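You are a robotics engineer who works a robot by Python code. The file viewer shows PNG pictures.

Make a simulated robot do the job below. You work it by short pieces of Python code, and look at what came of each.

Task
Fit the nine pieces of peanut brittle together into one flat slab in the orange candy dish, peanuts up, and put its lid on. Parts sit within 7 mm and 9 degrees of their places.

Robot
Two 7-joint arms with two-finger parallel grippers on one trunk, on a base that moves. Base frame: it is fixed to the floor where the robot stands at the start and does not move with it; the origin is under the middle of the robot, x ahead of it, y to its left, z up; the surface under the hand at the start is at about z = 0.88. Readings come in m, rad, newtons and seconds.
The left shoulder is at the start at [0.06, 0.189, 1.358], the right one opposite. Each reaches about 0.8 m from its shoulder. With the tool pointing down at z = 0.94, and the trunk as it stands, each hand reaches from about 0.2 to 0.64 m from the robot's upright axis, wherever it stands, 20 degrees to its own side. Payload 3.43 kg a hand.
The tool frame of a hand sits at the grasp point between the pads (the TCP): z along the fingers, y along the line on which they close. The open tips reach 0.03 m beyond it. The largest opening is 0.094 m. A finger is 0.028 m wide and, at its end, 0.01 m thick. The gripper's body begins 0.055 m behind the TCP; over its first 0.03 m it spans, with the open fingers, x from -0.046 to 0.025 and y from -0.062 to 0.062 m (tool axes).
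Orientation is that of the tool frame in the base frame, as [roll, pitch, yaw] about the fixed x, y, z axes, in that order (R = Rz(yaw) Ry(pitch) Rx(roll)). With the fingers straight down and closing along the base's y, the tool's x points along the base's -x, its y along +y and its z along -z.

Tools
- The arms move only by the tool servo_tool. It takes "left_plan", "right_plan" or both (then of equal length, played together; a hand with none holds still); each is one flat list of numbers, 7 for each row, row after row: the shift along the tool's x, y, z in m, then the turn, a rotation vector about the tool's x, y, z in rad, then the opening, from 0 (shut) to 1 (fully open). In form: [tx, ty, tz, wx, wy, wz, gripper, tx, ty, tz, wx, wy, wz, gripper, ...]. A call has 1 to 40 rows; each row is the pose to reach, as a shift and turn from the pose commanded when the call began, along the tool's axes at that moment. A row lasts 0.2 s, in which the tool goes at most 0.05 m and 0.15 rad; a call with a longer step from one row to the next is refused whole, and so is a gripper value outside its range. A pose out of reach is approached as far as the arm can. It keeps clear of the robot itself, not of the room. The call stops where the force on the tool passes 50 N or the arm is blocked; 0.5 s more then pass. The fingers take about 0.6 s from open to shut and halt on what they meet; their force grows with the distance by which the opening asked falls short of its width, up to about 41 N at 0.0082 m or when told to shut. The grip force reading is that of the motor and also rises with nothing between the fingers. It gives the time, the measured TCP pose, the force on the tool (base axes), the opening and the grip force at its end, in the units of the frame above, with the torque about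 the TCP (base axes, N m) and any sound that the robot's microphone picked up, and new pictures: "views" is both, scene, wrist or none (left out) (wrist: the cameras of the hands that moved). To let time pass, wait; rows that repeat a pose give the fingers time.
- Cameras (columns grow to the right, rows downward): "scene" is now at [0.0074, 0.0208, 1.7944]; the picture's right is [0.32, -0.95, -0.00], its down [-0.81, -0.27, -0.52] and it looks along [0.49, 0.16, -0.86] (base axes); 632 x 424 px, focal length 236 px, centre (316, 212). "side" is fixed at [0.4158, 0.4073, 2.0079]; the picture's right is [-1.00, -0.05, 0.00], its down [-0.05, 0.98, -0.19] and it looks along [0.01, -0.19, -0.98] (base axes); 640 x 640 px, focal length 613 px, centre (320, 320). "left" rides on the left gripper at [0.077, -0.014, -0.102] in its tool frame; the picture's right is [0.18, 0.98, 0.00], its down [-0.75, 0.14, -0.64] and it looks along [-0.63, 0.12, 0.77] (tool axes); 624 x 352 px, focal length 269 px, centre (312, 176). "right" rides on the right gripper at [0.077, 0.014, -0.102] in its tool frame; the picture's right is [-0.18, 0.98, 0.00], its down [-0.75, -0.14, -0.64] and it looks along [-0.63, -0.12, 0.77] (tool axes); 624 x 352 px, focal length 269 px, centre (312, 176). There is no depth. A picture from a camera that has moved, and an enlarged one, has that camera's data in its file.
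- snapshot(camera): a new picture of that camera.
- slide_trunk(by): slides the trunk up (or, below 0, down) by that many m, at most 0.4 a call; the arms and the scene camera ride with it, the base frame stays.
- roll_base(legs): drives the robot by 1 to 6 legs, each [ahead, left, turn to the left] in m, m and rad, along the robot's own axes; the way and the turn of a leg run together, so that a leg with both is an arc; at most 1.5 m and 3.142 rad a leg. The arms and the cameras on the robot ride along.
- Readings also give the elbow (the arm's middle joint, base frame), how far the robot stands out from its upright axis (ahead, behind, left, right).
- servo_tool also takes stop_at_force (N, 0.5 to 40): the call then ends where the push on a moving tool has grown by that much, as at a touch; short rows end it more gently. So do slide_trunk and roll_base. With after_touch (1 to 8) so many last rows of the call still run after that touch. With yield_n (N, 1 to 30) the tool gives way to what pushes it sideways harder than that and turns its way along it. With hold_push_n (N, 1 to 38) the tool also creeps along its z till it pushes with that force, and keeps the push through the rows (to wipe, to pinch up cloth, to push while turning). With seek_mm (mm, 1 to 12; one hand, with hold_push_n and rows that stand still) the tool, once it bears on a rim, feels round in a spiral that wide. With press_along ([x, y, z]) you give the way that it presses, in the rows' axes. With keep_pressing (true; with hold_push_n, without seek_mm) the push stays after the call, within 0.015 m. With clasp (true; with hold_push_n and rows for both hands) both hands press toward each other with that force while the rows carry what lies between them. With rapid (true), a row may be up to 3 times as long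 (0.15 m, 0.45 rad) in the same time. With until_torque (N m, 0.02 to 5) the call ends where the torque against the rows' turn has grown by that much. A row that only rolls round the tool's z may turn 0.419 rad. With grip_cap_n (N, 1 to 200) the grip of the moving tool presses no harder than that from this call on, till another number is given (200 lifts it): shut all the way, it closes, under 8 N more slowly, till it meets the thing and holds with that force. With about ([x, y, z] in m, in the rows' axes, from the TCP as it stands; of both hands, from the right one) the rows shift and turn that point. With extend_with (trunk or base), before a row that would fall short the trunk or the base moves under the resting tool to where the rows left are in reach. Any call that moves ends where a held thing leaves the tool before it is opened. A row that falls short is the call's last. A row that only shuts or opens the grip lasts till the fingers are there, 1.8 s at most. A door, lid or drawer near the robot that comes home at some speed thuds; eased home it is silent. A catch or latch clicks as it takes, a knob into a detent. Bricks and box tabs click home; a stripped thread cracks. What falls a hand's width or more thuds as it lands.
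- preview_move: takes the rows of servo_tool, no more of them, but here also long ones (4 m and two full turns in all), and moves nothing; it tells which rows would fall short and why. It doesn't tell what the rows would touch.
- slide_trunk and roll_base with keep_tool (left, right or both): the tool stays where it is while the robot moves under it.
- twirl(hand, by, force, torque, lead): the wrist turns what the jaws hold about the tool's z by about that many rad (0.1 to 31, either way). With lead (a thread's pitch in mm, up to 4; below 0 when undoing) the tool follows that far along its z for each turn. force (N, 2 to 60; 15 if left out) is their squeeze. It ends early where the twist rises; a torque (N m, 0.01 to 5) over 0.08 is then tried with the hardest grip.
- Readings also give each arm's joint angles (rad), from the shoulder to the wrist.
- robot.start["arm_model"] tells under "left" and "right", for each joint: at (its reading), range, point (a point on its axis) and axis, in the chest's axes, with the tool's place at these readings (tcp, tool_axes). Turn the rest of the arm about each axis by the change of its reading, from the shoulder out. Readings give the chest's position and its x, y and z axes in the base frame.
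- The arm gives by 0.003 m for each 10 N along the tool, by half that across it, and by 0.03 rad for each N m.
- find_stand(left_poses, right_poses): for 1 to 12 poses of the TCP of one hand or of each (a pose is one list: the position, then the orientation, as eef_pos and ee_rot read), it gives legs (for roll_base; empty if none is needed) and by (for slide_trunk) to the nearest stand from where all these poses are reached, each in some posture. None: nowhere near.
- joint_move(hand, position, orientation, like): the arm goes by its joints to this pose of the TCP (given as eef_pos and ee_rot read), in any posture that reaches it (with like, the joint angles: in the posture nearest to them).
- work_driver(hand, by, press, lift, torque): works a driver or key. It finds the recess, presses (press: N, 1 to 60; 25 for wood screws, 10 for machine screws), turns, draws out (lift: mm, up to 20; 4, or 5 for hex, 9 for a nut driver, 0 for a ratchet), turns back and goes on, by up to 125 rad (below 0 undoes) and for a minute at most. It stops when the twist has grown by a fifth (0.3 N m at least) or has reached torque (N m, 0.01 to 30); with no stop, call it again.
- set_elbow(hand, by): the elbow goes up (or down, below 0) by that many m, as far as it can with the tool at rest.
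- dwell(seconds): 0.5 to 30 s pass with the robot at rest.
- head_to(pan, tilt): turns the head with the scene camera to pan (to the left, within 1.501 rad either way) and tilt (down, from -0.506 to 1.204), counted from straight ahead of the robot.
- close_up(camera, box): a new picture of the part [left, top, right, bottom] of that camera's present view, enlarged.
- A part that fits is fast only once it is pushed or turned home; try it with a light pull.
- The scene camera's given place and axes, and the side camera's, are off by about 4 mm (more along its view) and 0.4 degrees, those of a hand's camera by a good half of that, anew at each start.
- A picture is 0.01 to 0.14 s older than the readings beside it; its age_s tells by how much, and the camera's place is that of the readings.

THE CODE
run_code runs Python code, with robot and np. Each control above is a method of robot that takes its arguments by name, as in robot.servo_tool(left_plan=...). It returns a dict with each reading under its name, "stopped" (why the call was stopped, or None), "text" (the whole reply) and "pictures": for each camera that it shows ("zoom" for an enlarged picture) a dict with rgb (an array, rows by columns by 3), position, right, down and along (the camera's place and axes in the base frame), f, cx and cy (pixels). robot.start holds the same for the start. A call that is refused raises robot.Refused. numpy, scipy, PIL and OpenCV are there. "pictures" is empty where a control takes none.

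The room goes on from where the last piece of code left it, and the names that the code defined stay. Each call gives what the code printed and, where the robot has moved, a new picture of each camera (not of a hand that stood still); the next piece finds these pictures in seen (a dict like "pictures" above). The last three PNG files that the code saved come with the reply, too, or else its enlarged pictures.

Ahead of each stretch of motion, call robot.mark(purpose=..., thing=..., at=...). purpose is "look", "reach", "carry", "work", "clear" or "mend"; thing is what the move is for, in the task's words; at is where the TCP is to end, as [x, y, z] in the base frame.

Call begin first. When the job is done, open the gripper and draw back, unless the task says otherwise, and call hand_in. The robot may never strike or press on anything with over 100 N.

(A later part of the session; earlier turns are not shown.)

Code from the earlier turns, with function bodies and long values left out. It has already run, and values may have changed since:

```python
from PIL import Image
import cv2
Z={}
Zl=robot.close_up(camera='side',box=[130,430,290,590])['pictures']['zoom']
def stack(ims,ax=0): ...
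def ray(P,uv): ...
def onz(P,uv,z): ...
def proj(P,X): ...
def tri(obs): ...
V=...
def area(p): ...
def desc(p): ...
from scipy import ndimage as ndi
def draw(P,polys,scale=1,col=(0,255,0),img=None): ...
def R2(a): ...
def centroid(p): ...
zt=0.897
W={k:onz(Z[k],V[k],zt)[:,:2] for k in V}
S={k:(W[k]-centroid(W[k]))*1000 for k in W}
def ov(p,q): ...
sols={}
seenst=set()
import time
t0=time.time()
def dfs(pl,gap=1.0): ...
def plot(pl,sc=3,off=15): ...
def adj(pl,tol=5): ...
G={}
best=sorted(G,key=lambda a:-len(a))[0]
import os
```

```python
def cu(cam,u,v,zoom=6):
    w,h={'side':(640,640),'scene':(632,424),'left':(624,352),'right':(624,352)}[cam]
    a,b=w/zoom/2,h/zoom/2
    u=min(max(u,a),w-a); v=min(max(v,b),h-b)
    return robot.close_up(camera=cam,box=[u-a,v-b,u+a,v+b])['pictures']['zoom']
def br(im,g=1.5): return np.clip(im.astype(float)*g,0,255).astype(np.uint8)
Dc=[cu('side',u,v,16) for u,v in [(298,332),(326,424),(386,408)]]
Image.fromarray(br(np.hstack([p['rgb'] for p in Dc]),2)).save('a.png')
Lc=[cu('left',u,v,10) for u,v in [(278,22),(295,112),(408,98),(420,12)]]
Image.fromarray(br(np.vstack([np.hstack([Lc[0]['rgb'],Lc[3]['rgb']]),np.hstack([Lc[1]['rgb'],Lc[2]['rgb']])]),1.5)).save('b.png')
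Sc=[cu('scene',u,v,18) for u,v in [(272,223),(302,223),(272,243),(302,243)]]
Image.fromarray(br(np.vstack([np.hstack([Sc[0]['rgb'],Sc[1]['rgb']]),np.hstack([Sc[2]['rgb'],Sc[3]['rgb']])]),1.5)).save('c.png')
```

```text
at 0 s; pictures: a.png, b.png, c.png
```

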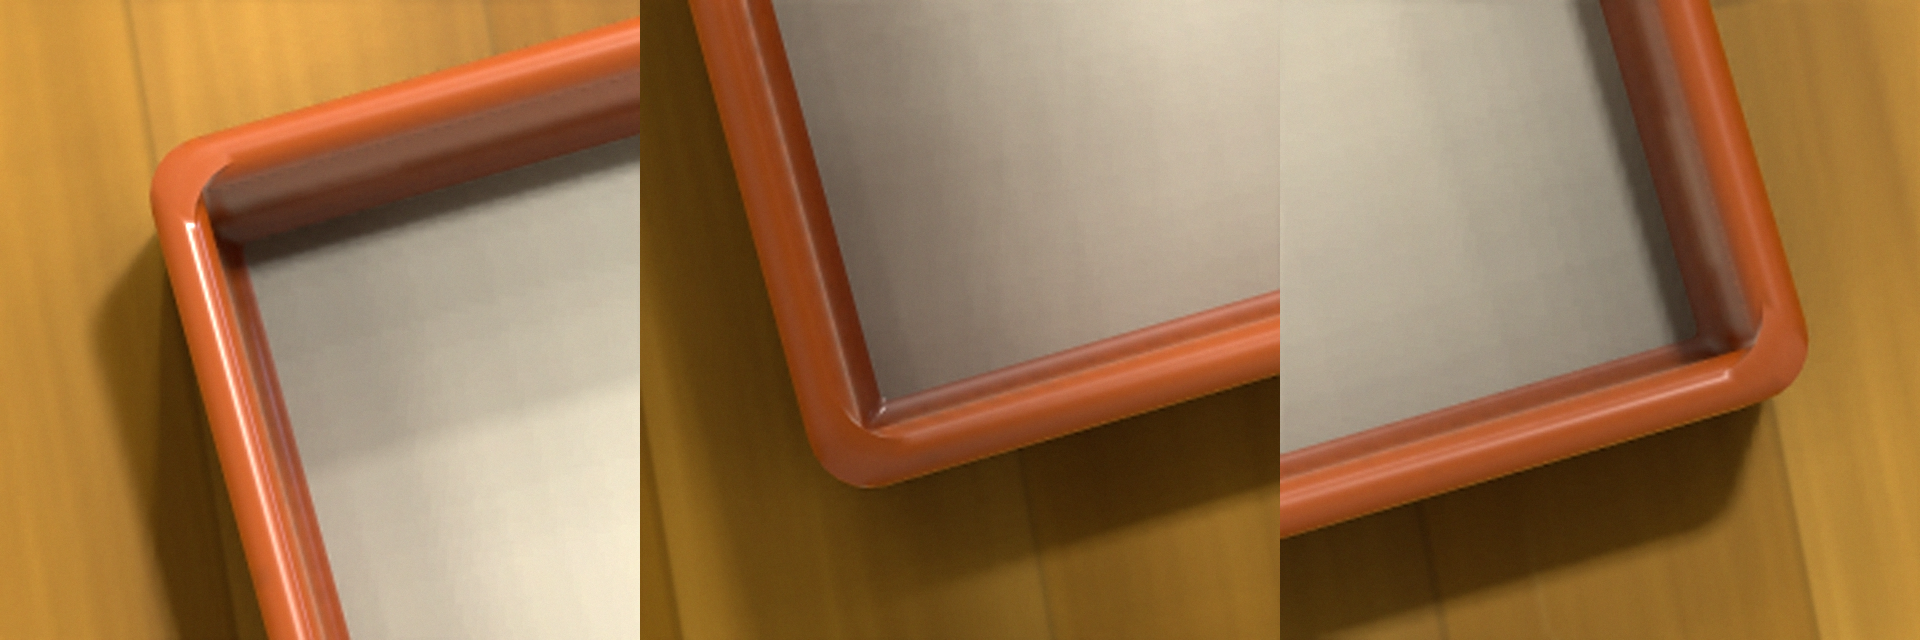

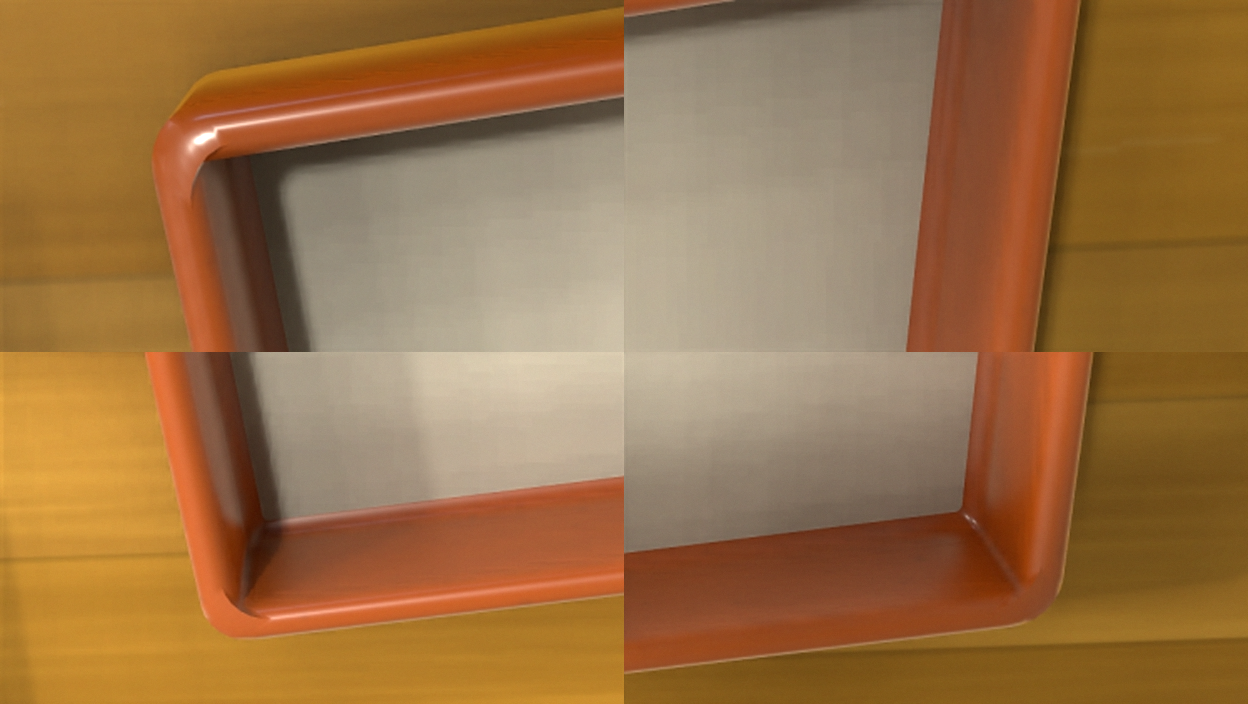

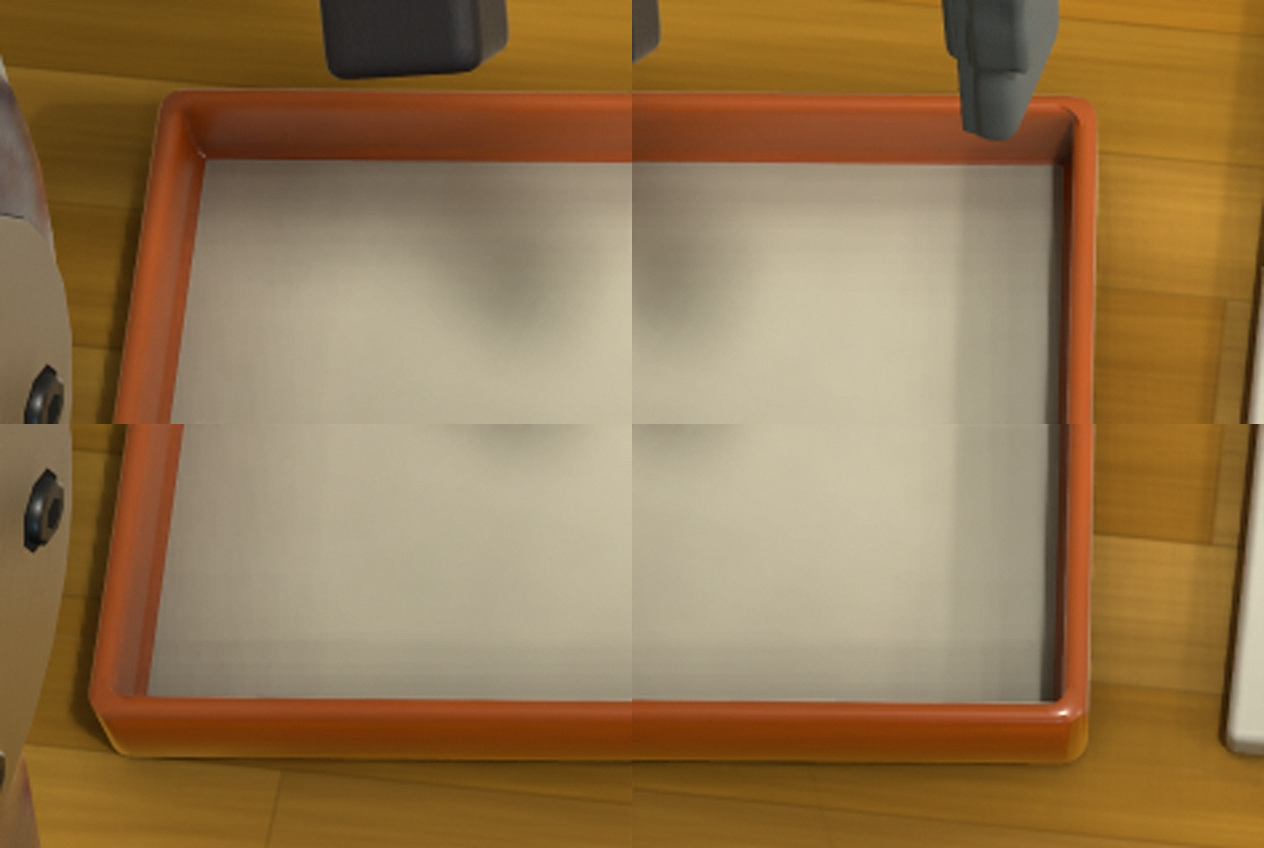

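```python
Rk=[cu('right',u,v,5) for u,v in [(525,92),(577,135),(563,187),(597,68)]]
Image.fromarray(br(np.vstack([np.hstack([Rk[0]['rgb'],Rk[3]['rgb']]),np.hstack([Rk[1]['rgb'],Rk[2]['rgb']])]),1.2)).save('a.png')
g1=cu('scene',290,195,7); g2=cu('scene',485,258,6); g3=cu('scene',420,305,4); g4=cu('scene',255,178,10)
Image.fromarray(br(np.vstack([np.hstack([g1['rgb'],g2['rgb']]),np.hstack([br(g3['rgb'],2),g4['rgb']])]),1.5)).save('b.png')
g5=cu('side',480,250,2); g6=cu('right',130,90,2.3)
Image.fromarray(br(stack([g5['rgb'],g6['rgb']],1),2.5)).save('c.png')
print(tri([(Dc[0],(244,240)),(Lc[1],(264,169)),(Sc[1],(431,165))]))
print(tri([(Dc[1],(243,398)),(Lc[2],(338,159)),(Sc[0],(205,159))]))
for z in (0.885,):
    a,b,c=onz(Dc[0],(244,240),z),onz(Dc[1],(243,398),z),onz(Dc[2],(418,333),z); print(a,b,c,np.linalg.norm(a-b),np.linalg.norm(b-c))
for z in (0.91,):
    a,b,c=onz(Dc[0],(200,187),z),onz(Dc[1],(222,430),z),onz(Dc[2],(478,346),z); print(a,b,c,np.linalg.norm(a-b),np.linalg.norm(b-c))
Lid=onz(Zl,[(371,23),(580,462),(263,629),(66,180)],0.89); print(Lid,desc(Lid[::-1,:2]))
for k in W: print(k,centroid(W[k]))
P=robot.start['pictures']['side']
print('table edge',onz(P,[(372,80),(470,552),(146,613),(90,125)],0.88))
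print('wall foot',onz(P,[(465,492),(638,458)],0.0))
```

```text
(array([0.476 , 0.2098, 0.8875]), array([2.0971, 1.4866, 0.6772]))
(array([0.4161, 0.3935, 0.8869]), array([2.3603, 2.302 , 0.9577]))
[0.4751 0.2112 0.885 ] [0.4143 0.395  0.885 ] [0.2875 0.353  0.885 ] 0.19360744375934497 0.13357247822105758
[0.4791 0.2097 0.91  ] [0.4165 0.3988 0.91  ] [0.2837 0.3553 0.91  ] 0.1992720206528254 0.13975085980259705
[[0.5898 0.4157 0.89  ]
 [0.4848 0.5979 0.89  ]
 [0.6162 0.6724 0.89  ]
 [0.7194 0.4903 0.89  ]] v0<90.4> 209.3 v1<90.0> 151.1 v2<89.6> 210.3 v3<90.0> 149.5
A [ 0.7043 -0.1053]
B [ 0.5976 -0.127 ]
C [ 0.4833 -0.1072]
D [0.6784 0.0094]
E [ 0.5694 -0.0156]
F [ 0.469  -0.0278]
G [0.6523 0.1244]
H [0.5639 0.0817]
I [0.4556 0.0614]
table edge [[ 0.345  -0.3035  0.88  ]
 [ 0.1445  0.5939  0.88  ]
 [ 0.6997  0.7203  0.88  ]
 [ 0.9026 -0.178   0.88  ]]
wall foot [[-0.0509  0.5597  0.    ]
 [-0.6027  0.4279  0.    ]]
at 0 s; pictures: a.png, b.png, c.png
```

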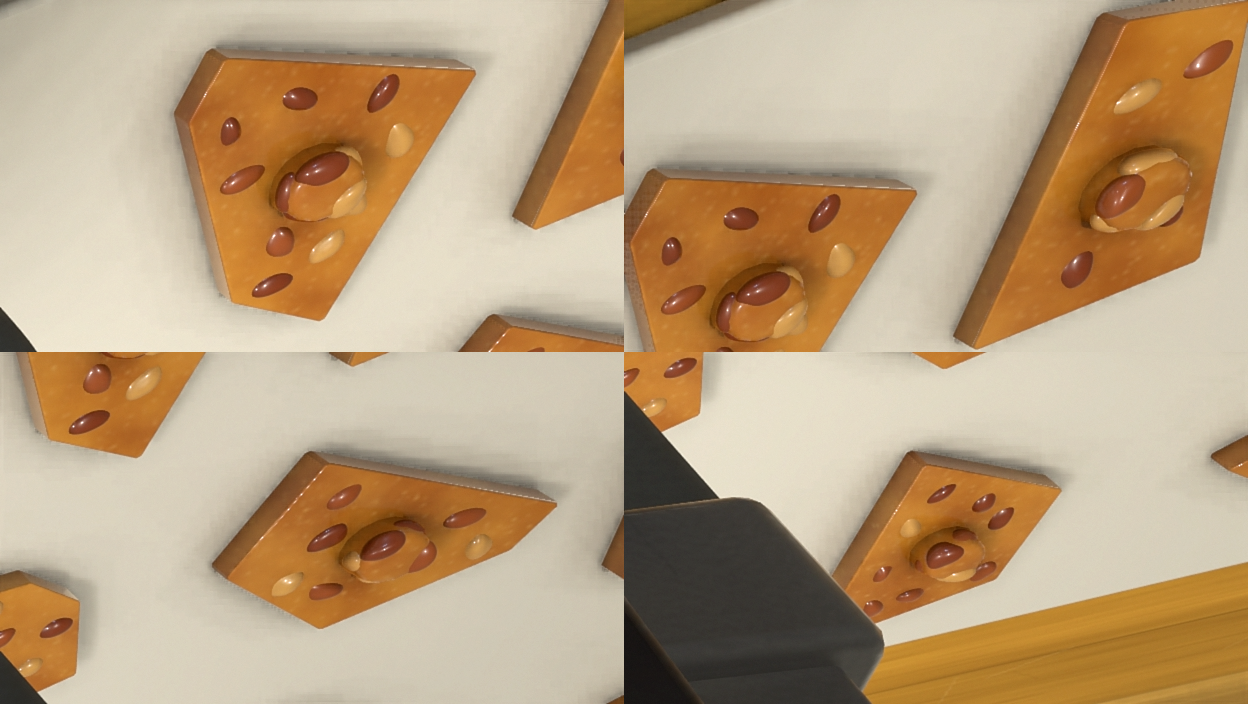

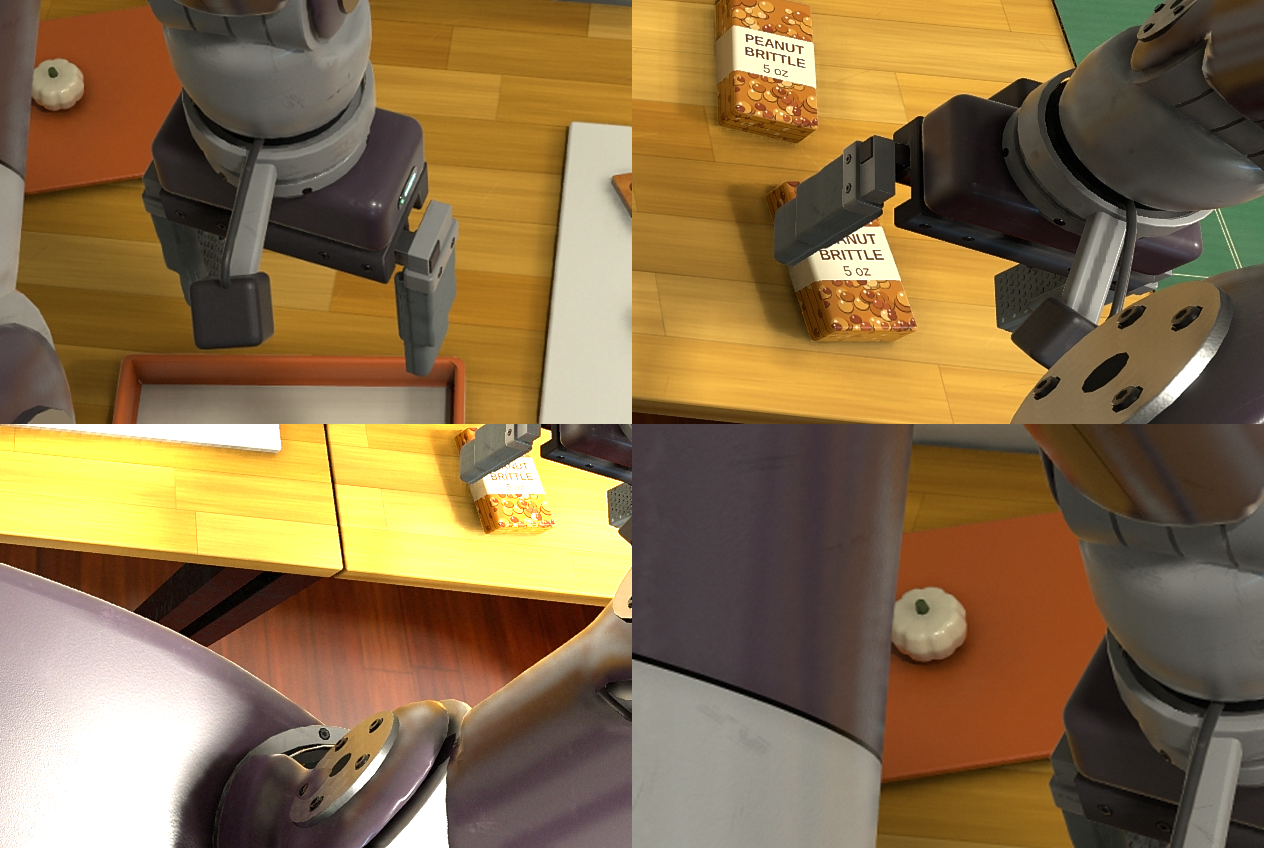

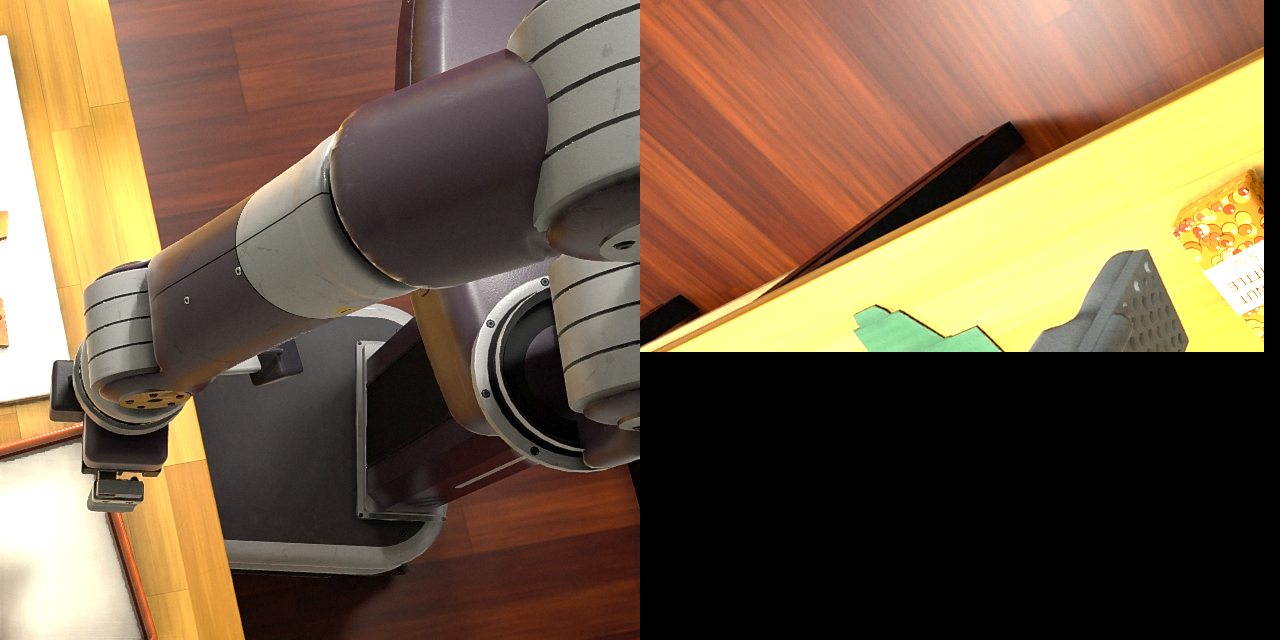

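```python
from scipy.optimize import least_squares
from scipy.spatial.transform import Rotation as Rot
def camR(P):
    M=np.array([P['right'],P['down'],P['along']]).T
    u,s,vt=np.linalg.svd(M); return u@vt
def corr(P,c):
    # c: mm, mrad in the camera's own axes
    R=camR(P); Q=dict(P); Q['position']=P['position']+R@(np.asarray(c[:3])/1000)
    R=R@Rot.from_rotvec(np.asarray(c[3:6])/1000).as_matrix()
    Q['right'],Q['down'],Q['along']=R.T; return Q
def samp(P,uv):
    im=P['rgb']
    return np.stack([ndi.map_coordinates(im[...,c].astype(np.float32),[uv[...,1]-0.5,uv[...,0]-0.5],order=1,cval=np.nan) for c in range(3)],-1)
def edge_pts(P,a,b,n,z,rng=0.003,step=0.002,trim=0.003,minout=45,minin=22):
    # orange on the inner side (-n), grey on the outer side (+n); gives picture points
    L=np.linalg.norm(b-a); N=max(3,int((L-2*trim)/step)); out=[]
    s=np.arange(-rng-0.001,rng+0.001,0.00005)
    ts=np.linspace(trim/L,1-trim/L,N)
    XY=a+(b-a)*ts[:,None,None]+s[None,:,None]*n
    X=np.concatenate([XY,np.full(XY.shape[:2]+(1,),z)],-1)
    if ((X-P['position'])@P['along']).min()<0.02: return np.zeros((0,2))
    UV=proj(P,X); C=samp(P,UV)
    for uv,c in zip(UV,C):
        if np.isnan(c).any(): continue
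        o=c[:,0]-1.12*c[:,2]; sat=(c[:,0]-c[:,2])/(c[:,0]+c[:,2]+1)
        m=(sat>0.2)&(o>minin*0.6)
        tr=np.where(m[:-1]&~m[1:])[0]; tr=[t for t in tr if 18<=t<len(s)-20 and m[t-14:t].all() and not m[t+4:t+19].any()]
        if not tr: continue
        t=min(tr,key=lambda t:abs(s[t]))
        hi=o[t-14:t-7].mean(); lo=o[t+8:t+16].mean()
        if c[t+10:t+19,1].mean()<minout or hi-lo<minin or sat[t+10:t+19].mean()>0.15: continue
        w=np.clip((o[t-8:t+9]-lo)/(hi-lo),0,1); x=t-8-0.5+w.sum()
        out.append([np.interp(x,np.arange(len(s)),uv[:,0]),np.interp(x,np.arange(len(s)),uv[:,1])])
    return np.array(out).reshape(-1,2)
def enorm(p,i):
    a,b=p[i],p[(i+1)%len(p)]; e=(b-a)/np.linalg.norm(b-a); return a,b,np.array([e[1],-e[0]])
def sil(P,p,zt,th,rng=0.003,**kw):
    obs=[]
    for i in range(len(p)):
        a,b,n=enorm(p,i); bot=(P['position'][:2]-a)@n>0
        uv=edge_pts(P,a,b,n,zt-th*bot,rng,**kw)
        if len(uv)>=2: obs.append((i,bot,uv))
    return obs
P0=robot.start['pictures']
IM0=[]
for k in W:
    c=np.r_[centroid(W[k]),0.897]
    IM0.append(('side',k,Z[k]))
    u,v=proj(P0['scene'],c); IM0.append(('scene',k,cu('scene',u,v,12)))
    for cam,ks in (('left','CFIBG'),('right','CFED')):
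        if k in ks:
            u,v=proj(P0[cam],c); IM0.append((cam,k,cu(cam,u,v,4)))
CC={c:np.zeros(6) for c in ('side','scene','left','right')}
th=0.008; zt=0.897
for it,rng in enumerate((0.006,0.002,0.0015)):
    OB=[(cam,k,P,sil(corr(P,CC[cam]),W[k],zt,th,rng)) for cam,k,P in IM0]
    ks=list(W); cams=list(CC)
    def unpack(x):
        cc={c:x[6*i:6*i+6] for i,c in enumerate(cams)}; j=26; w={}
        for k in ks: n=len(W[k]); w[k]=x[j:j+2*n].reshape(n,2)/1000; j+=2*n
        return cc,x[24]/1000,x[25]/1000,w
    def f(x,det=False):
        cc,zt,th,w=unpack(x); r=[]; D={}
        for cam,k,P,obs in OB:
            Q=corr(P,cc[cam])
            for i,bot,uv in obs:
                a,b,n=enorm(w[k],i); d=(onz(Q,uv,zt-th*bot)[:,:2]-a)@n*1000
                r.append(d/0.3); D.setdefault(cam,[]).append(d)
        for c in cams:
            s=1 if c in('side','scene') else 0.55
            r.append(cc[c]/(np.array([3,3,5,5,5,5])*s))
        return D if det else np.concatenate(r)
    x0=np.concatenate([CC[c] for c in cams]+[[zt*1000,th*1000]]+[W[k].ravel()*1000 for k in ks])
    s=least_squares(f,x0,loss='soft_l1',max_nfev=25)
    CC,zt,th,W=unpack(s.x)
    print(it,zt,th,{c:(len(np.concatenate(d)),round(float(np.median(abs(np.concatenate(d)))),3)) for c,d in f(s.x,True).items()})
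print(CC)
for k in W: print(k,centroid(W[k]),round(area(W[k])*1e6),desc(W[k]))
Image.fromarray(np.zeros((8,8,3),np.uint8)).save('none.png')
```

```text
0 0.9041851143502828 0.007167375339350349 {'side': (552, 0.062), 'scene': (686, 0.07), 'left': (319, 0.056), 'right': (153, 0.072)}
1 0.9039314127865864 0.007057399675707629 {'side': (520, 0.063), 'scene': (662, 0.065), 'left': (293, 0.047), 'right': (267, 0.057)}
2 0.9042766207411458 0.0070269769109515086 {'side': (508, 0.065), 'scene': (651, 0.061), 'left': (258, 0.046), 'right': (269, 0.056)}
{'side': array([-12.6446,  -1.6986,   0.4237,   2.0176,  12.9686,   2.6714]), 'scene': array([ 4.2444,  1.0025,  1.1121,  0.0905, -5.3604, -6.3248]), 'left': array([ 0.0679,  0.2428, -6.0662,  1.7825,  0.5756,  2.2251]), 'right': array([ 1.3592, -1.2491, -0.01  , -1.5923, -0.5617, -3.0528])}
A [ 0.699  -0.1061] 2411 v0<72.0> 51.4 v1<95.6> 41.5 v2<118.0> 41.4 v3<74.4> 67.6
B [ 1.5492 -0.6085] 2638625 v0<318.0> 4062.9 v1<14.6> 5128.3 v2<40.4> 1904.1 v3<136.8> 49.4 v4<110.3> 46.1 v5<99.9> 355.5
C [ 0.4799 -0.1081] 3188 v0<136.5> 27.8 v1<80.7> 67.4 v2<89.9> 62.7 v3<92.5> 15.6 v4<140.4> 59.4
D [0.6736 0.0078] 2964 v0<108.9> 40.8 v1<121.9> 40.4 v2<106.7> 52.2 v3<72.2> 65.4 v4<130.3> 18.2
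E [ 0.5653 -0.0169] 2845 v0<118.1> 46.8 v1<139.2> 15.9 v2<87.0> 73.6 v3<90.0> 38.4 v4<105.7> 41.9
F [ 0.4659 -0.0293] 2600 v0<92.8> 65.6 v1<107.6> 25.6 v2<89.9> 79.4 v3<69.6> 48.4
G [0.3345 0.3805] -200954 v0<305.2> 788.1 v1<344.1> 3220.1 v2<357.7> 2504.8 v3<73.1> 123.0
H [ 0.6865 -0.2153] 1058 v0<282.9> 62.1 v1<313.5> 128.9 v2<54.2> 275.4 v3<5.6> 290.3 v4<315.4> 52.3 v5<108.4> 37.5
I [0.4528 0.0597] 2974 v0<117.4> 57.3 v1<89.0> 58.2 v2<80.7> 46.5 v3<123.8> 41.7 v4<129.3> 13.1
at 0 s; pictures: none.png
```

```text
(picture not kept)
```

```python
W={k:onz(Z[k],V[k],0.897)[:,:2] for k in V}
CC={c:np.zeros(6) for c in ('side','scene','left','right')}
th=0.007; zt=0.897
for it,rng in enumerate((0.006,0.002,0.0015)):
    OB=[(cam,k,P,sil(corr(P,CC[cam]),W[k],zt,th,rng,minout=30,minin=14)) for cam,k,P in IM0]
    ks=list(W); cams=list(CC)
    def f(x,det=False):
        cc,zt,th,w=unpack(x); r=[]; D={}
        for cam,k,P,obs in OB:
            Q=corr(P,cc[cam])
            if cam=='side': r.append(((onz(Q,V[k],zt)[:,:2]-w[k])*1000/0.6).ravel())
            for i,bot,uv in obs:
                a,b,n=enorm(w[k],i); d=(onz(Q,uv,zt-th*bot)[:,:2]-a)@n*1000
                D.setdefault(cam,[]).append(d)
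                d=np.sign(d)*np.sqrt(np.log1p((d/0.4)**2))*0.4 if it else d/3
                r.append(d/0.12*np.sqrt(2/max(len(d),8)))
        for c in cams:
            s=1 if c in('side','scene') else 0.55
            r.append(cc[c]/(np.array([3,3,5,5,5,5])*s))
        return D if det else np.concatenate(r)
    x0=np.concatenate([CC[c] for c in cams]+[[zt*1000,th*1000]]+[W[k].ravel()*1000 for k in ks])
    s=least_squares(f,x0,max_nfev=15)
    CC,zt,th,W=unpack(s.x)
    print(it,zt,th,{c:(len(np.concatenate(d)),round(float(np.median(abs(np.concatenate(d)))),3)) for c,d in f(s.x,True).items()})
print(CC); print(np.sqrt(np.diag(np.linalg.inv(s.jac.T@s.jac)))[:28])
for k in W: print(k,centroid(W[k]),round(area(W[k])*1e6),desc(W[k]))
ims=[]
for cam,k,P,obs in OB:
    im=br(P['rgb'],1.3).copy()
    for i,bot,uv in obs:
        for u,v in uv: cv2.circle(im,(int(u),int(v)),2,(0,0,255) if bot else (0,255,0),-1)
    u,v=proj(corr(P,CC[cam]),np.r_[centroid(W[k]),zt]); 
    ims.append(cv2.resize(cv2.getRectSubPix(im,(420,420),(float(u),float(v))),(280,280),interpolation=cv2.INTER_AREA))
ims.append(ims[0]*0)
Image.fromarray(np.vstack([np.hstack(ims[i*7:i*7+7]) for i in range(4)])).save('a.png')
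```

```text
0 0.9023418896777182 0.007496558912856579 {'side': (719, 0.104), 'scene': (735, 0.148), 'left': (409, 0.098), 'right': (237, 0.195)}
1 0.9026462976442913 0.007236844779971832 {'side': (715, 0.056), 'scene': (744, 0.101), 'left': (412, 0.048), 'right': (311, 0.053)}
2 0.902675591038909 0.0072371712892842135 {'side': (720, 0.058), 'scene': (746, 0.097), 'left': (416, 0.049), 'right': (311, 0.048)}
{'side': array([-4.5693, -1.0971,  1.5082,  2.6174,  4.3024,  2.1459]), 'scene': array([ 0.2114,  0.9812,  3.0756,  0.7273, -0.4697, -7.2723]), 'left': array([-0.2025, -0.2998, -4.7329, -0.4323,  0.7649,  1.1623]), 'right': array([ 0.7902, -0.5381,  0.8228, -1.8817, -2.7132, -2.5871])}
[2.0703 1.8921 2.9113 1.6048 1.7492 1.5584 1.4724 1.3692 2.1735 1.1387 1.4413 1.3754 1.241  1.104  1.7756 0.8981 1.2583 1.2486 1.4744 1.1916 1.8363 0.7808
 1.4431 1.416  2.2457 0.069  2.3863 1.3641]
A [ 0.702  -0.1072] 2408 v0<72.0> 51.5 v1<95.5> 41.4 v2<118.0> 41.5 v3<74.4> 67.4
B [ 0.5956 -0.1287] 3513 v0<134.4> 57.4 v1<104.6> 29.5 v2<134.1> 18.3 v3<136.7> 49.5 v4<110.4> 46.3 v5<99.7> 27.8
C [ 0.4821 -0.1087] 3201 v0<136.3> 27.8 v1<80.8> 67.5 v2<90.0> 62.6 v3<92.5> 15.7 v4<140.3> 59.5
D [0.6763 0.007 ] 2963 v0<108.8> 40.8 v1<122.0> 40.6 v2<106.6> 51.9 v3<72.5> 65.5 v4<130.2> 18.2
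E [ 0.5678 -0.0177] 2834 v0<118.0> 46.9 v1<139.1> 15.6 v2<87.3> 73.5 v3<89.9> 38.3 v4<105.6> 41.9
F [ 0.468  -0.0298] 2596 v0<92.9> 65.6 v1<107.5> 25.5 v2<90.0> 79.4 v3<69.6> 48.4
G [0.6505 0.1212] 2206 v0<119.7> 46.5 v1<77.0> 49.0 v2<90.1> 56.9 v3<73.2> 40.3
H [0.5627 0.0791] 3368 v0<103.0> 46.9 v1<118.1> 40.8 v2<117.9> 29.6 v3<137.6> 13.5 v4<135.3> 52.4 v5<108.2> 37.6
I [0.4548 0.0593] 2977 v0<117.5> 57.4 v1<88.9> 58.2 v2<80.6> 46.5 v3<124.0> 41.6 v4<128.9> 13.2
at 0 s; pictures: a.png
```

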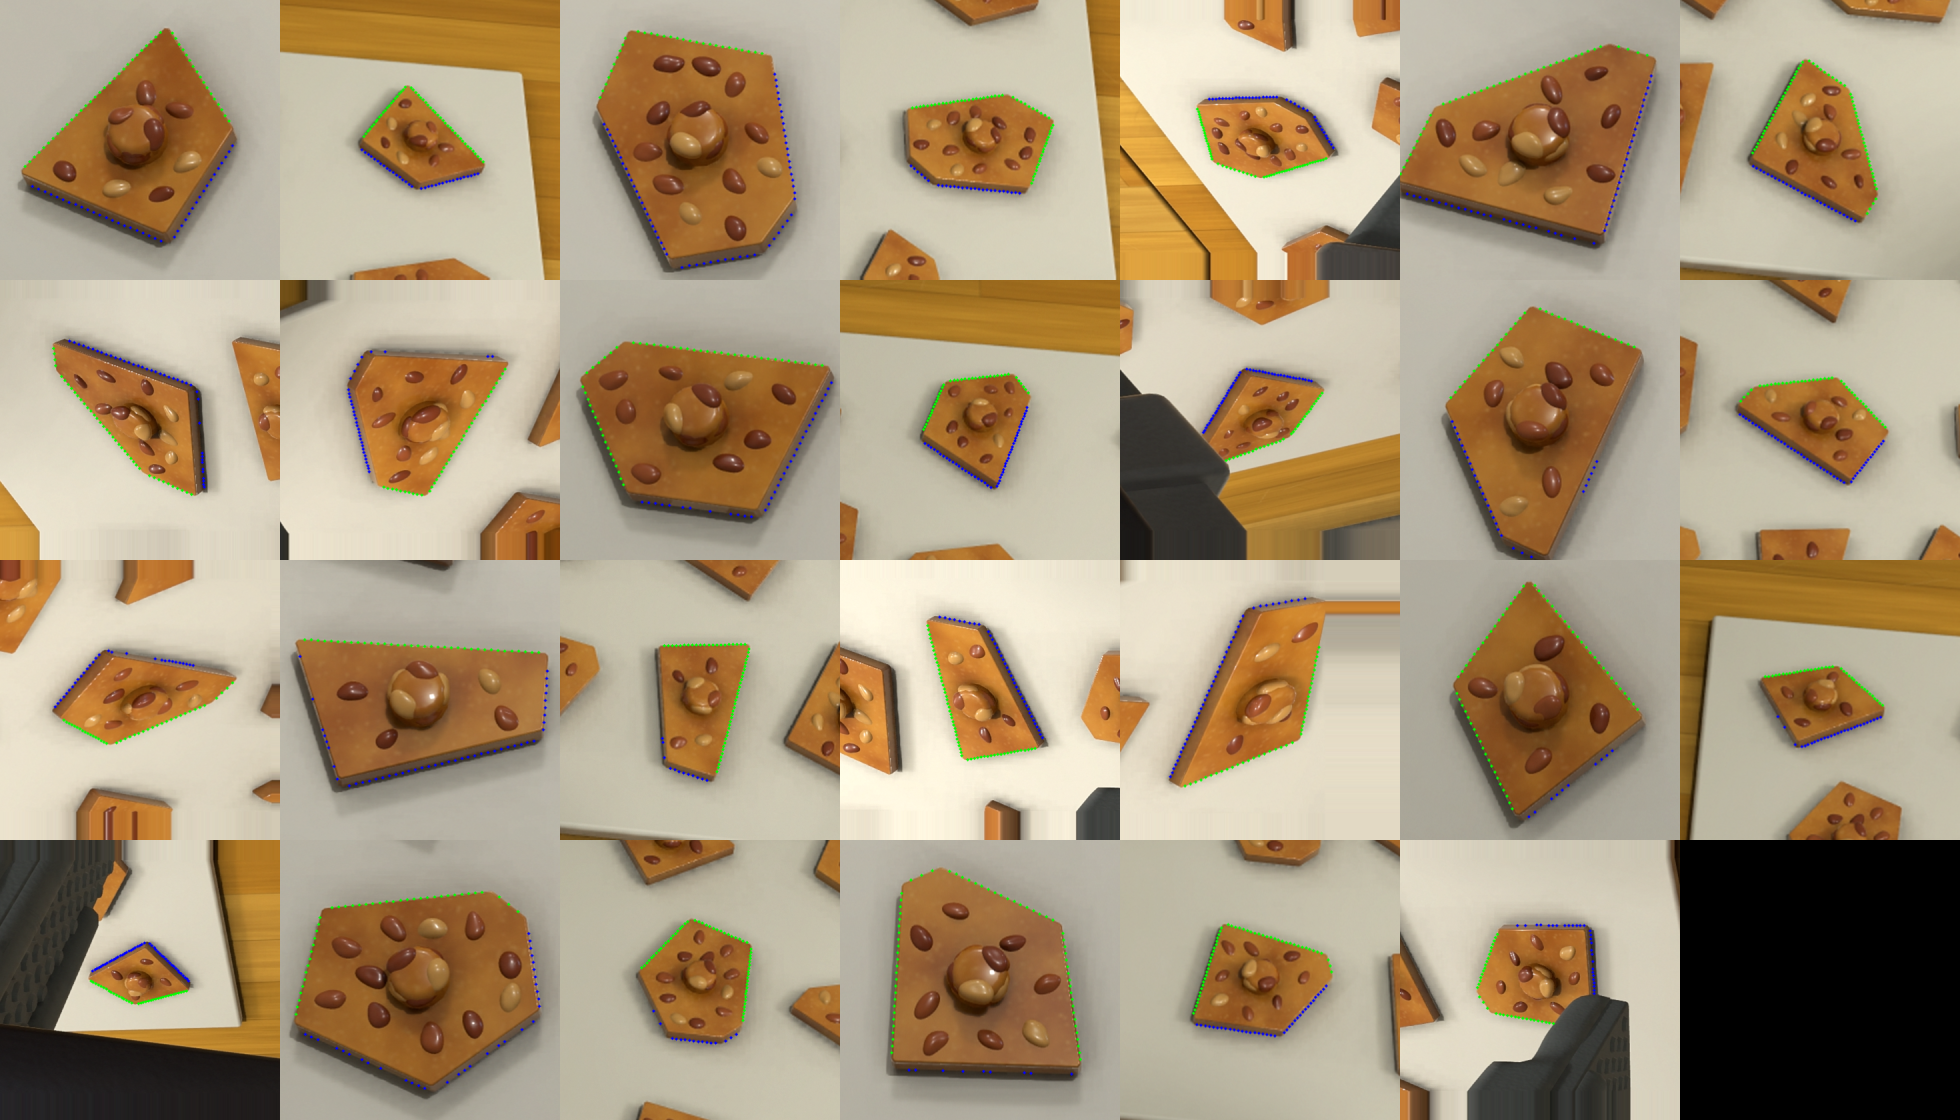

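```python
cs=lambda P:corr(P,CC['side']); cl=lambda P:corr(P,CC['left']); cn=lambda P:corr(P,CC['scene']); cr=lambda P:corr(P,CC['right'])
print('liner',tri([(cs(Dc[0]),(244,240)),(cl(Lc[1]),(264,169)),(cn(Sc[1]),(431,165))]))
print('liner',tri([(cs(Dc[1]),(243,398)),(cl(Lc[2]),(338,159)),(cn(Sc[0]),(205,159))]))
print('rim cusp',tri([(cs(Dc[0]),(234,162)),(cl(Lc[1]),(224,238))]),tri([(cs(Dc[0]),(194,222)),(cl(Lc[1]),(269,266))]))
print('lid stem',tri([(cs(Zl),(308,328)),(cn(g4),(289,180))]))
print('lid knob',tri([(cs(Zl),(313,324)),(cn(g4),(297,200))]))
# top-down rectified views of each piece from several cameras
def rect(P,c,z,half=0.05,res=0.0002,ang=0):
    g=np.arange(-half,half,res)+res/2
    a,b=np.meshgrid(-g,-g,indexing='ij')   # rows: -x ; cols: -y
    XY=np.stack([a,b],-1)@R2(ang).T+c[:2]
    uv=proj(P,np.concatenate([XY,np.full(a.shape+(1,),z)],-1)).astype(np.float32)-0.5
    return cv2.remap(P['rgb'],uv[...,0],uv[...,1],cv2.INTER_LINEAR)
rows=[]
for kk in 'CF':
    row=[]
    for cam,k,P in IM0:
        if k==kk:
            Q=corr(P,CC[cam]); im=br(rect(Q,centroid(W[k]),zt,0.024,0.0001),1.3)
            cv2.circle(im,(240,240),90,(0,255,0),1)
            d=(centroid(W[k])-Q['position'][:2])/(Q['position'][2]-zt-0.009)*0.009/0.0001
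            cv2.circle(im,(int(240-d[1]),int(240-d[0])),70,(0,255,255),1)
            row.append(im)
    rows.append(np.hstack(row))
Image.fromarray(np.vstack(rows)).save('a.png')
```

```text
liner (array([0.4745, 0.2082, 0.8903]), array([0.3751, 0.1664, 0.2136]))
liner (array([0.4143, 0.3912, 0.89  ]), array([0.5627, 0.133 , 0.4432]))
rim cusp (array([0.4751, 0.2034, 0.9144]), array([0.1657, 0.1657])) (array([0.4791, 0.2107, 0.9137]), array([0.4894, 0.4894]))
lid stem (array([0.6019, 0.539 , 0.9229]), array([0.3726, 0.3726]))
lid knob (array([0.6025, 0.5391, 0.9073]), array([0.2916, 0.2916]))
at 0 s; pictures: a.png
```

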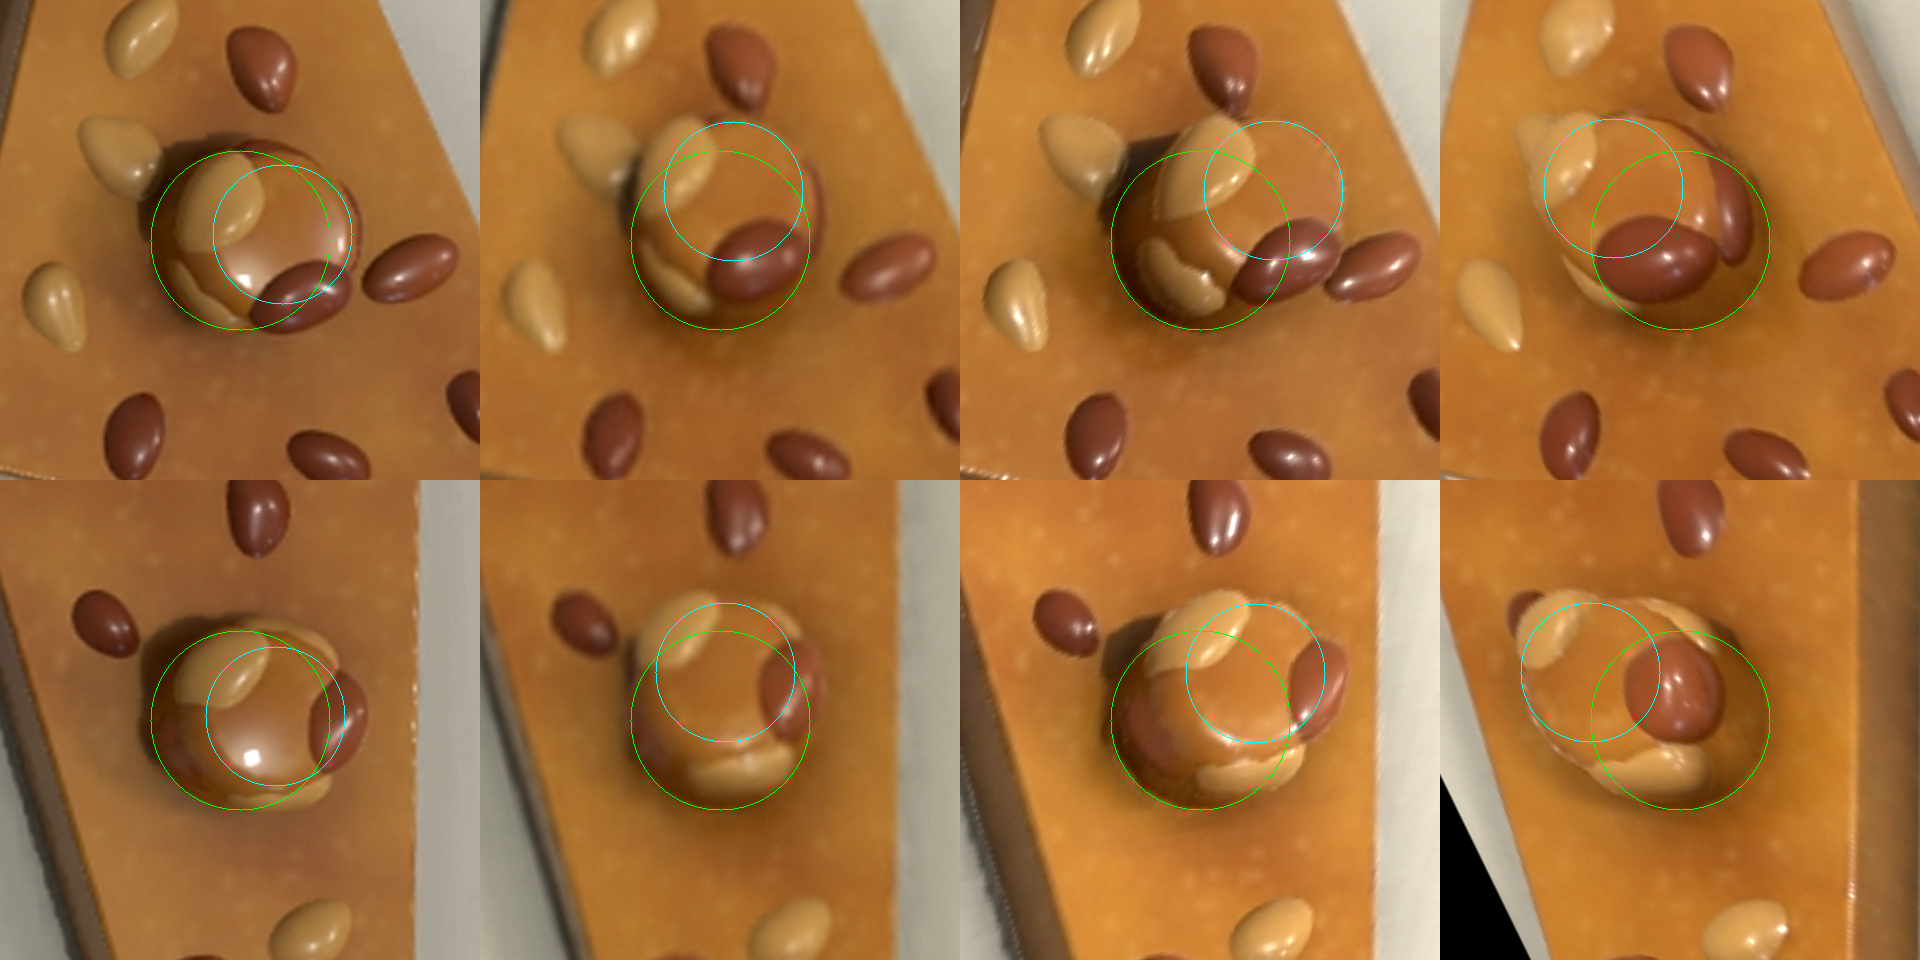

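```python
zf=0.8902; zr=0.9145
a,b,c=[onz(cs(P),uv,zf)[:2] for P,uv in ((Dc[0],(244,240)),(Dc[1],(243,398)),(Dc[2],(418,333)))]
dc=(a+c)/2; e=b-a; dang=np.arctan2(e[1],e[0])-np.pi/2
print(dc,np.degrees(dang),np.degrees(np.arctan2(*(b-c)[::-1])),np.linalg.norm(a-b),np.linalg.norm(b-c))
def d2w(p): return np.asarray(p)@R2(dang).T+dc
def w2d(p): return (np.asarray(p)[...,:2]-dc)@R2(dang)
rows=[]
for z in (0.9115,zf):
  row=[]
  for P,sx,sy in ((cs(Dc[0]),1,-1),(cs(Dc[1]),1,1),(cs(Dc[2]),-1,1),(cl(Lc[0]),-1,-1)):
    c0=np.array([sx*0.069,sy*0.099])
    im=br(rect(P,d2w(c0),z,0.012,0.00005,dang),2)
    for t in range(-10,11):
        col=(0,255,0) if t==0 else (0,255,255); l=20 if t%5==0 else 8
        for o in (240+sx*150,):
            cv2.line(im,(240+t*20,o-l),(240+t*20,o+l),col,1)
        for o in (240+sy*150,):
            cv2.line(im,(o-l,240+t*20),(o+l,240+t*20),col,1)
    cv2.circle(im,(240,240),3,(0,255,0),1)
    row.append(im)
  rows.append(np.hstack(row))
Image.fromarray(np.vstack(rows)).save('a.png')
Lid=onz(cs(Zl),[(371,23),(580,462),(263,629),(66,180)],0.893); print(Lid,Lid.mean(0),desc(Lid[::-1,:2]))
Ll=cu('left',470,175,5); Image.fromarray(br(Ll['rgb'],2)).save('b.png')
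```

```text
[0.3816 0.2786] 18.146312799426198 18.16599798447559 0.19254121517120806 0.13288090373332756
[[0.5896 0.4109 0.893 ]
 [0.4855 0.5926 0.893 ]
 [0.6165 0.6662 0.893 ]
 [0.7186 0.4848 0.893 ]] [0.6025 0.5386 0.893 ] v0<90.4> 208.2 v1<90.0> 150.3 v2<89.5> 209.4 v3<90.0> 148.7
at 0 s; pictures: a.png, b.png
```

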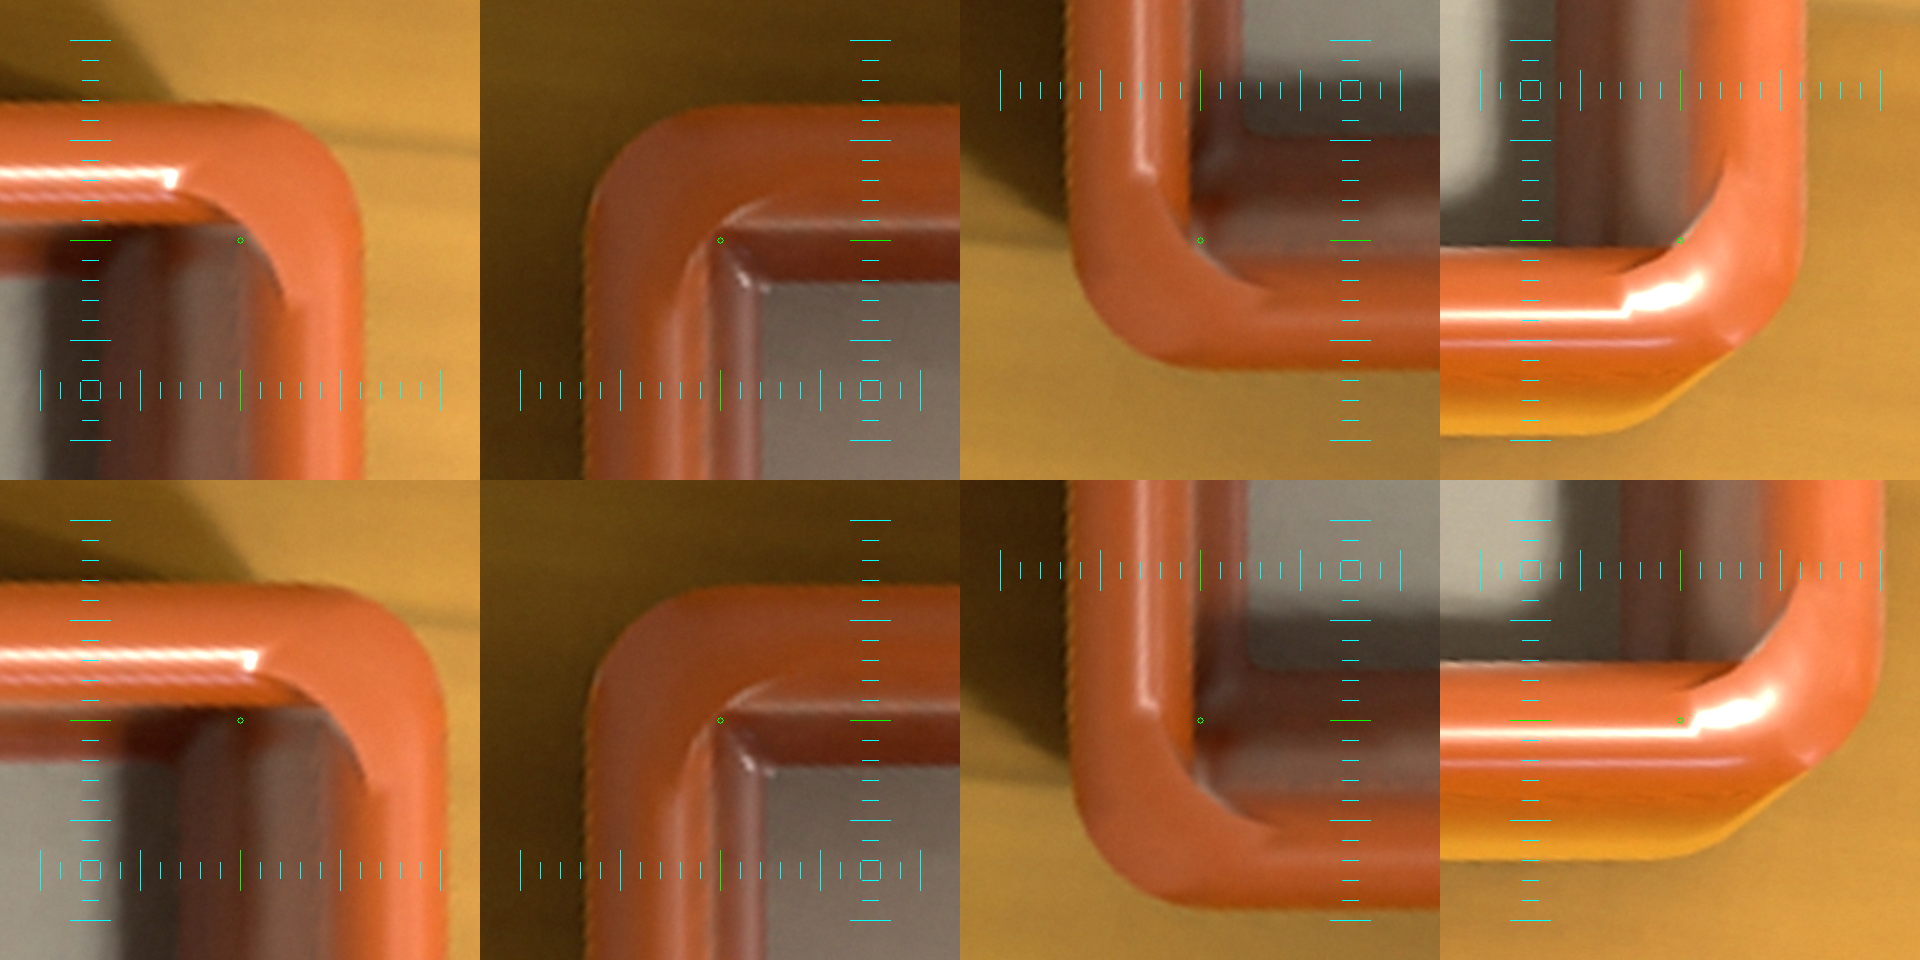

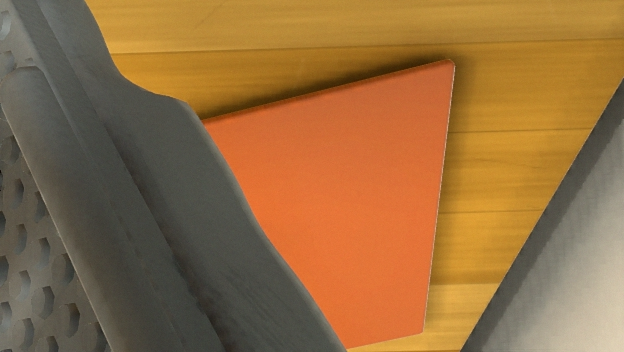

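```python
dc=d2w([0.00012,0.0002]); HX,HY=69.6,99.4
S={k:(W[k]-centroid(W[k]))*1000 for k in W}; C0={k:centroid(W[k]) for k in W}
ADJ=list(best)
s0=G[best][0]
def fitpose(p,q):
    pc,qc=p.mean(0),q.mean(0); H=(p-pc).T@(q-qc); a=np.arctan2(H[0,1]-H[1,0],H[0,0]+H[1,1]); return np.r_[qc-R2(a)@pc,a]
ks=list(S)
x0=np.concatenate([fitpose(S[k],s0[k]-[67.5,98]) for k in ks])
inner={(a,i) for a,i,b,j in ADJ}|{(b,j) for a,i,b,j in ADJ}
def place(k,t): return S[k]@R2(t[2]).T+t[:2]
def flay(x,ratio,det=False):
    g=x[-1]; pl={k:place(k,x[3*i:3*i+3]) for i,k in enumerate(ks)}; r=[]
    for a,i,b,j in ADJ:
        p0,p1,n=enorm(pl[a],i); q0,q1,_=enorm(pl[b],j)
        r+=[(q0-p0)@n-g,(q1-p0)@n-g, 0.05*((q0+q1-p0-p1)/2)@np.array([-n[1],n[0]])]
    for k in ks:
        for i in range(len(pl[k])):
            if (k,i) in inner: continue
            p0,p1,n=enorm(pl[k],i); n=np.round(n); h=HX if n[0] else HY
            r+=[h-p0@n-g*ratio,h-p1@n-g*ratio]
    return np.array(r)
s=least_squares(flay,np.r_[x0,1.5],args=(0.85,))
print('gap',s.x[-1],'rms',s.fun.std(),abs(s.fun).max())
LAY={k:s.x[3*i:3*i+3].copy() for i,k in enumerate(ks)}
wrap=lambda a:(a+np.pi)%(2*np.pi)-np.pi
for k in ks: print(k,LAY[k][:2],'turn',round(np.degrees(wrap(LAY[k][2]+dang))),'or',round(np.degrees(wrap(LAY[k][2]+dang+np.pi))),d2w(LAY[k][:2]/1000),d2w(-LAY[k][:2]/1000))
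def pose(p,yaw): return [float(p[0]),float(p[1]),float(p[2]),np.pi,0.0,float(wrap(np.pi+yaw))]
rp=[pose([*C0[k],0.934],0) for k in 'ABDG']+[pose([*d2w(np.array(q)/1000),0.93],0.3) for q in ((50,70),(-50,70),(50,-70),(-50,-70))]
lp=[pose([0.6025,0.539,0.925],0.5),pose([*dc,0.96],0.3)]
print(robot.find_stand(right_poses=rp,left_poses=lp)['text'])
print(robot.find_stand(left_poses=rp+lp)['text'])
print(robot.find_stand(left_poses=rp)['text'])
print(robot.find_stand(right_poses=rp)['text'])
```

```text
gap 1.316055229820048 rms 0.08201769844809725 0.2645808124107305
A [-47.9857  24.7254] turn -123 or 57 [0.3283 0.2874] [0.4349 0.2703]
B [35.7712 -0.8302] turn 116 or -64 [0.4159 0.2892] [0.3474 0.2685]
C [42.7371 70.1912] turn -59 or 121 [0.4004 0.3588] [0.3629 0.1988]
D [  8.7472 -68.8133] turn 130 or -50 [0.4114 0.2162] [0.3519 0.3415]
E [-35.2244  77.7544] turn -52 or 128 [0.324  0.3417] [0.4393 0.2159]
F [ 50.7422 -58.9538] turn 109 or -71 [0.4482 0.2386] [0.3151 0.3191]
G [-43.965  -77.2778] turn 65 or -115 [0.3639 0.1917] [0.3994 0.366 ]
H [-34.006  -26.4768] turn -153 or 27 [0.3576 0.2431] [0.4057 0.3146]
I [ 2.3884 39.1567] turn -36 or 144 [0.3717 0.3168] [0.3916 0.2409]
legs: [[0.15, 0.15, 0.0], [0.0, 0.0, 0.262]]
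by: 0.0
legs: [[0.15, 0.0, 0.0], [0.0, 0.0, -0.524]]
by: 0.0
legs: [[0.15, -0.075, 0.0], [0.0, 0.0, -0.262]]
by: -0.1
legs: [[0.15, 0.15, 0.0], [0.0, 0.0, 0.262]]
by: 0.0
at 0 s; pictures: scene, side
```

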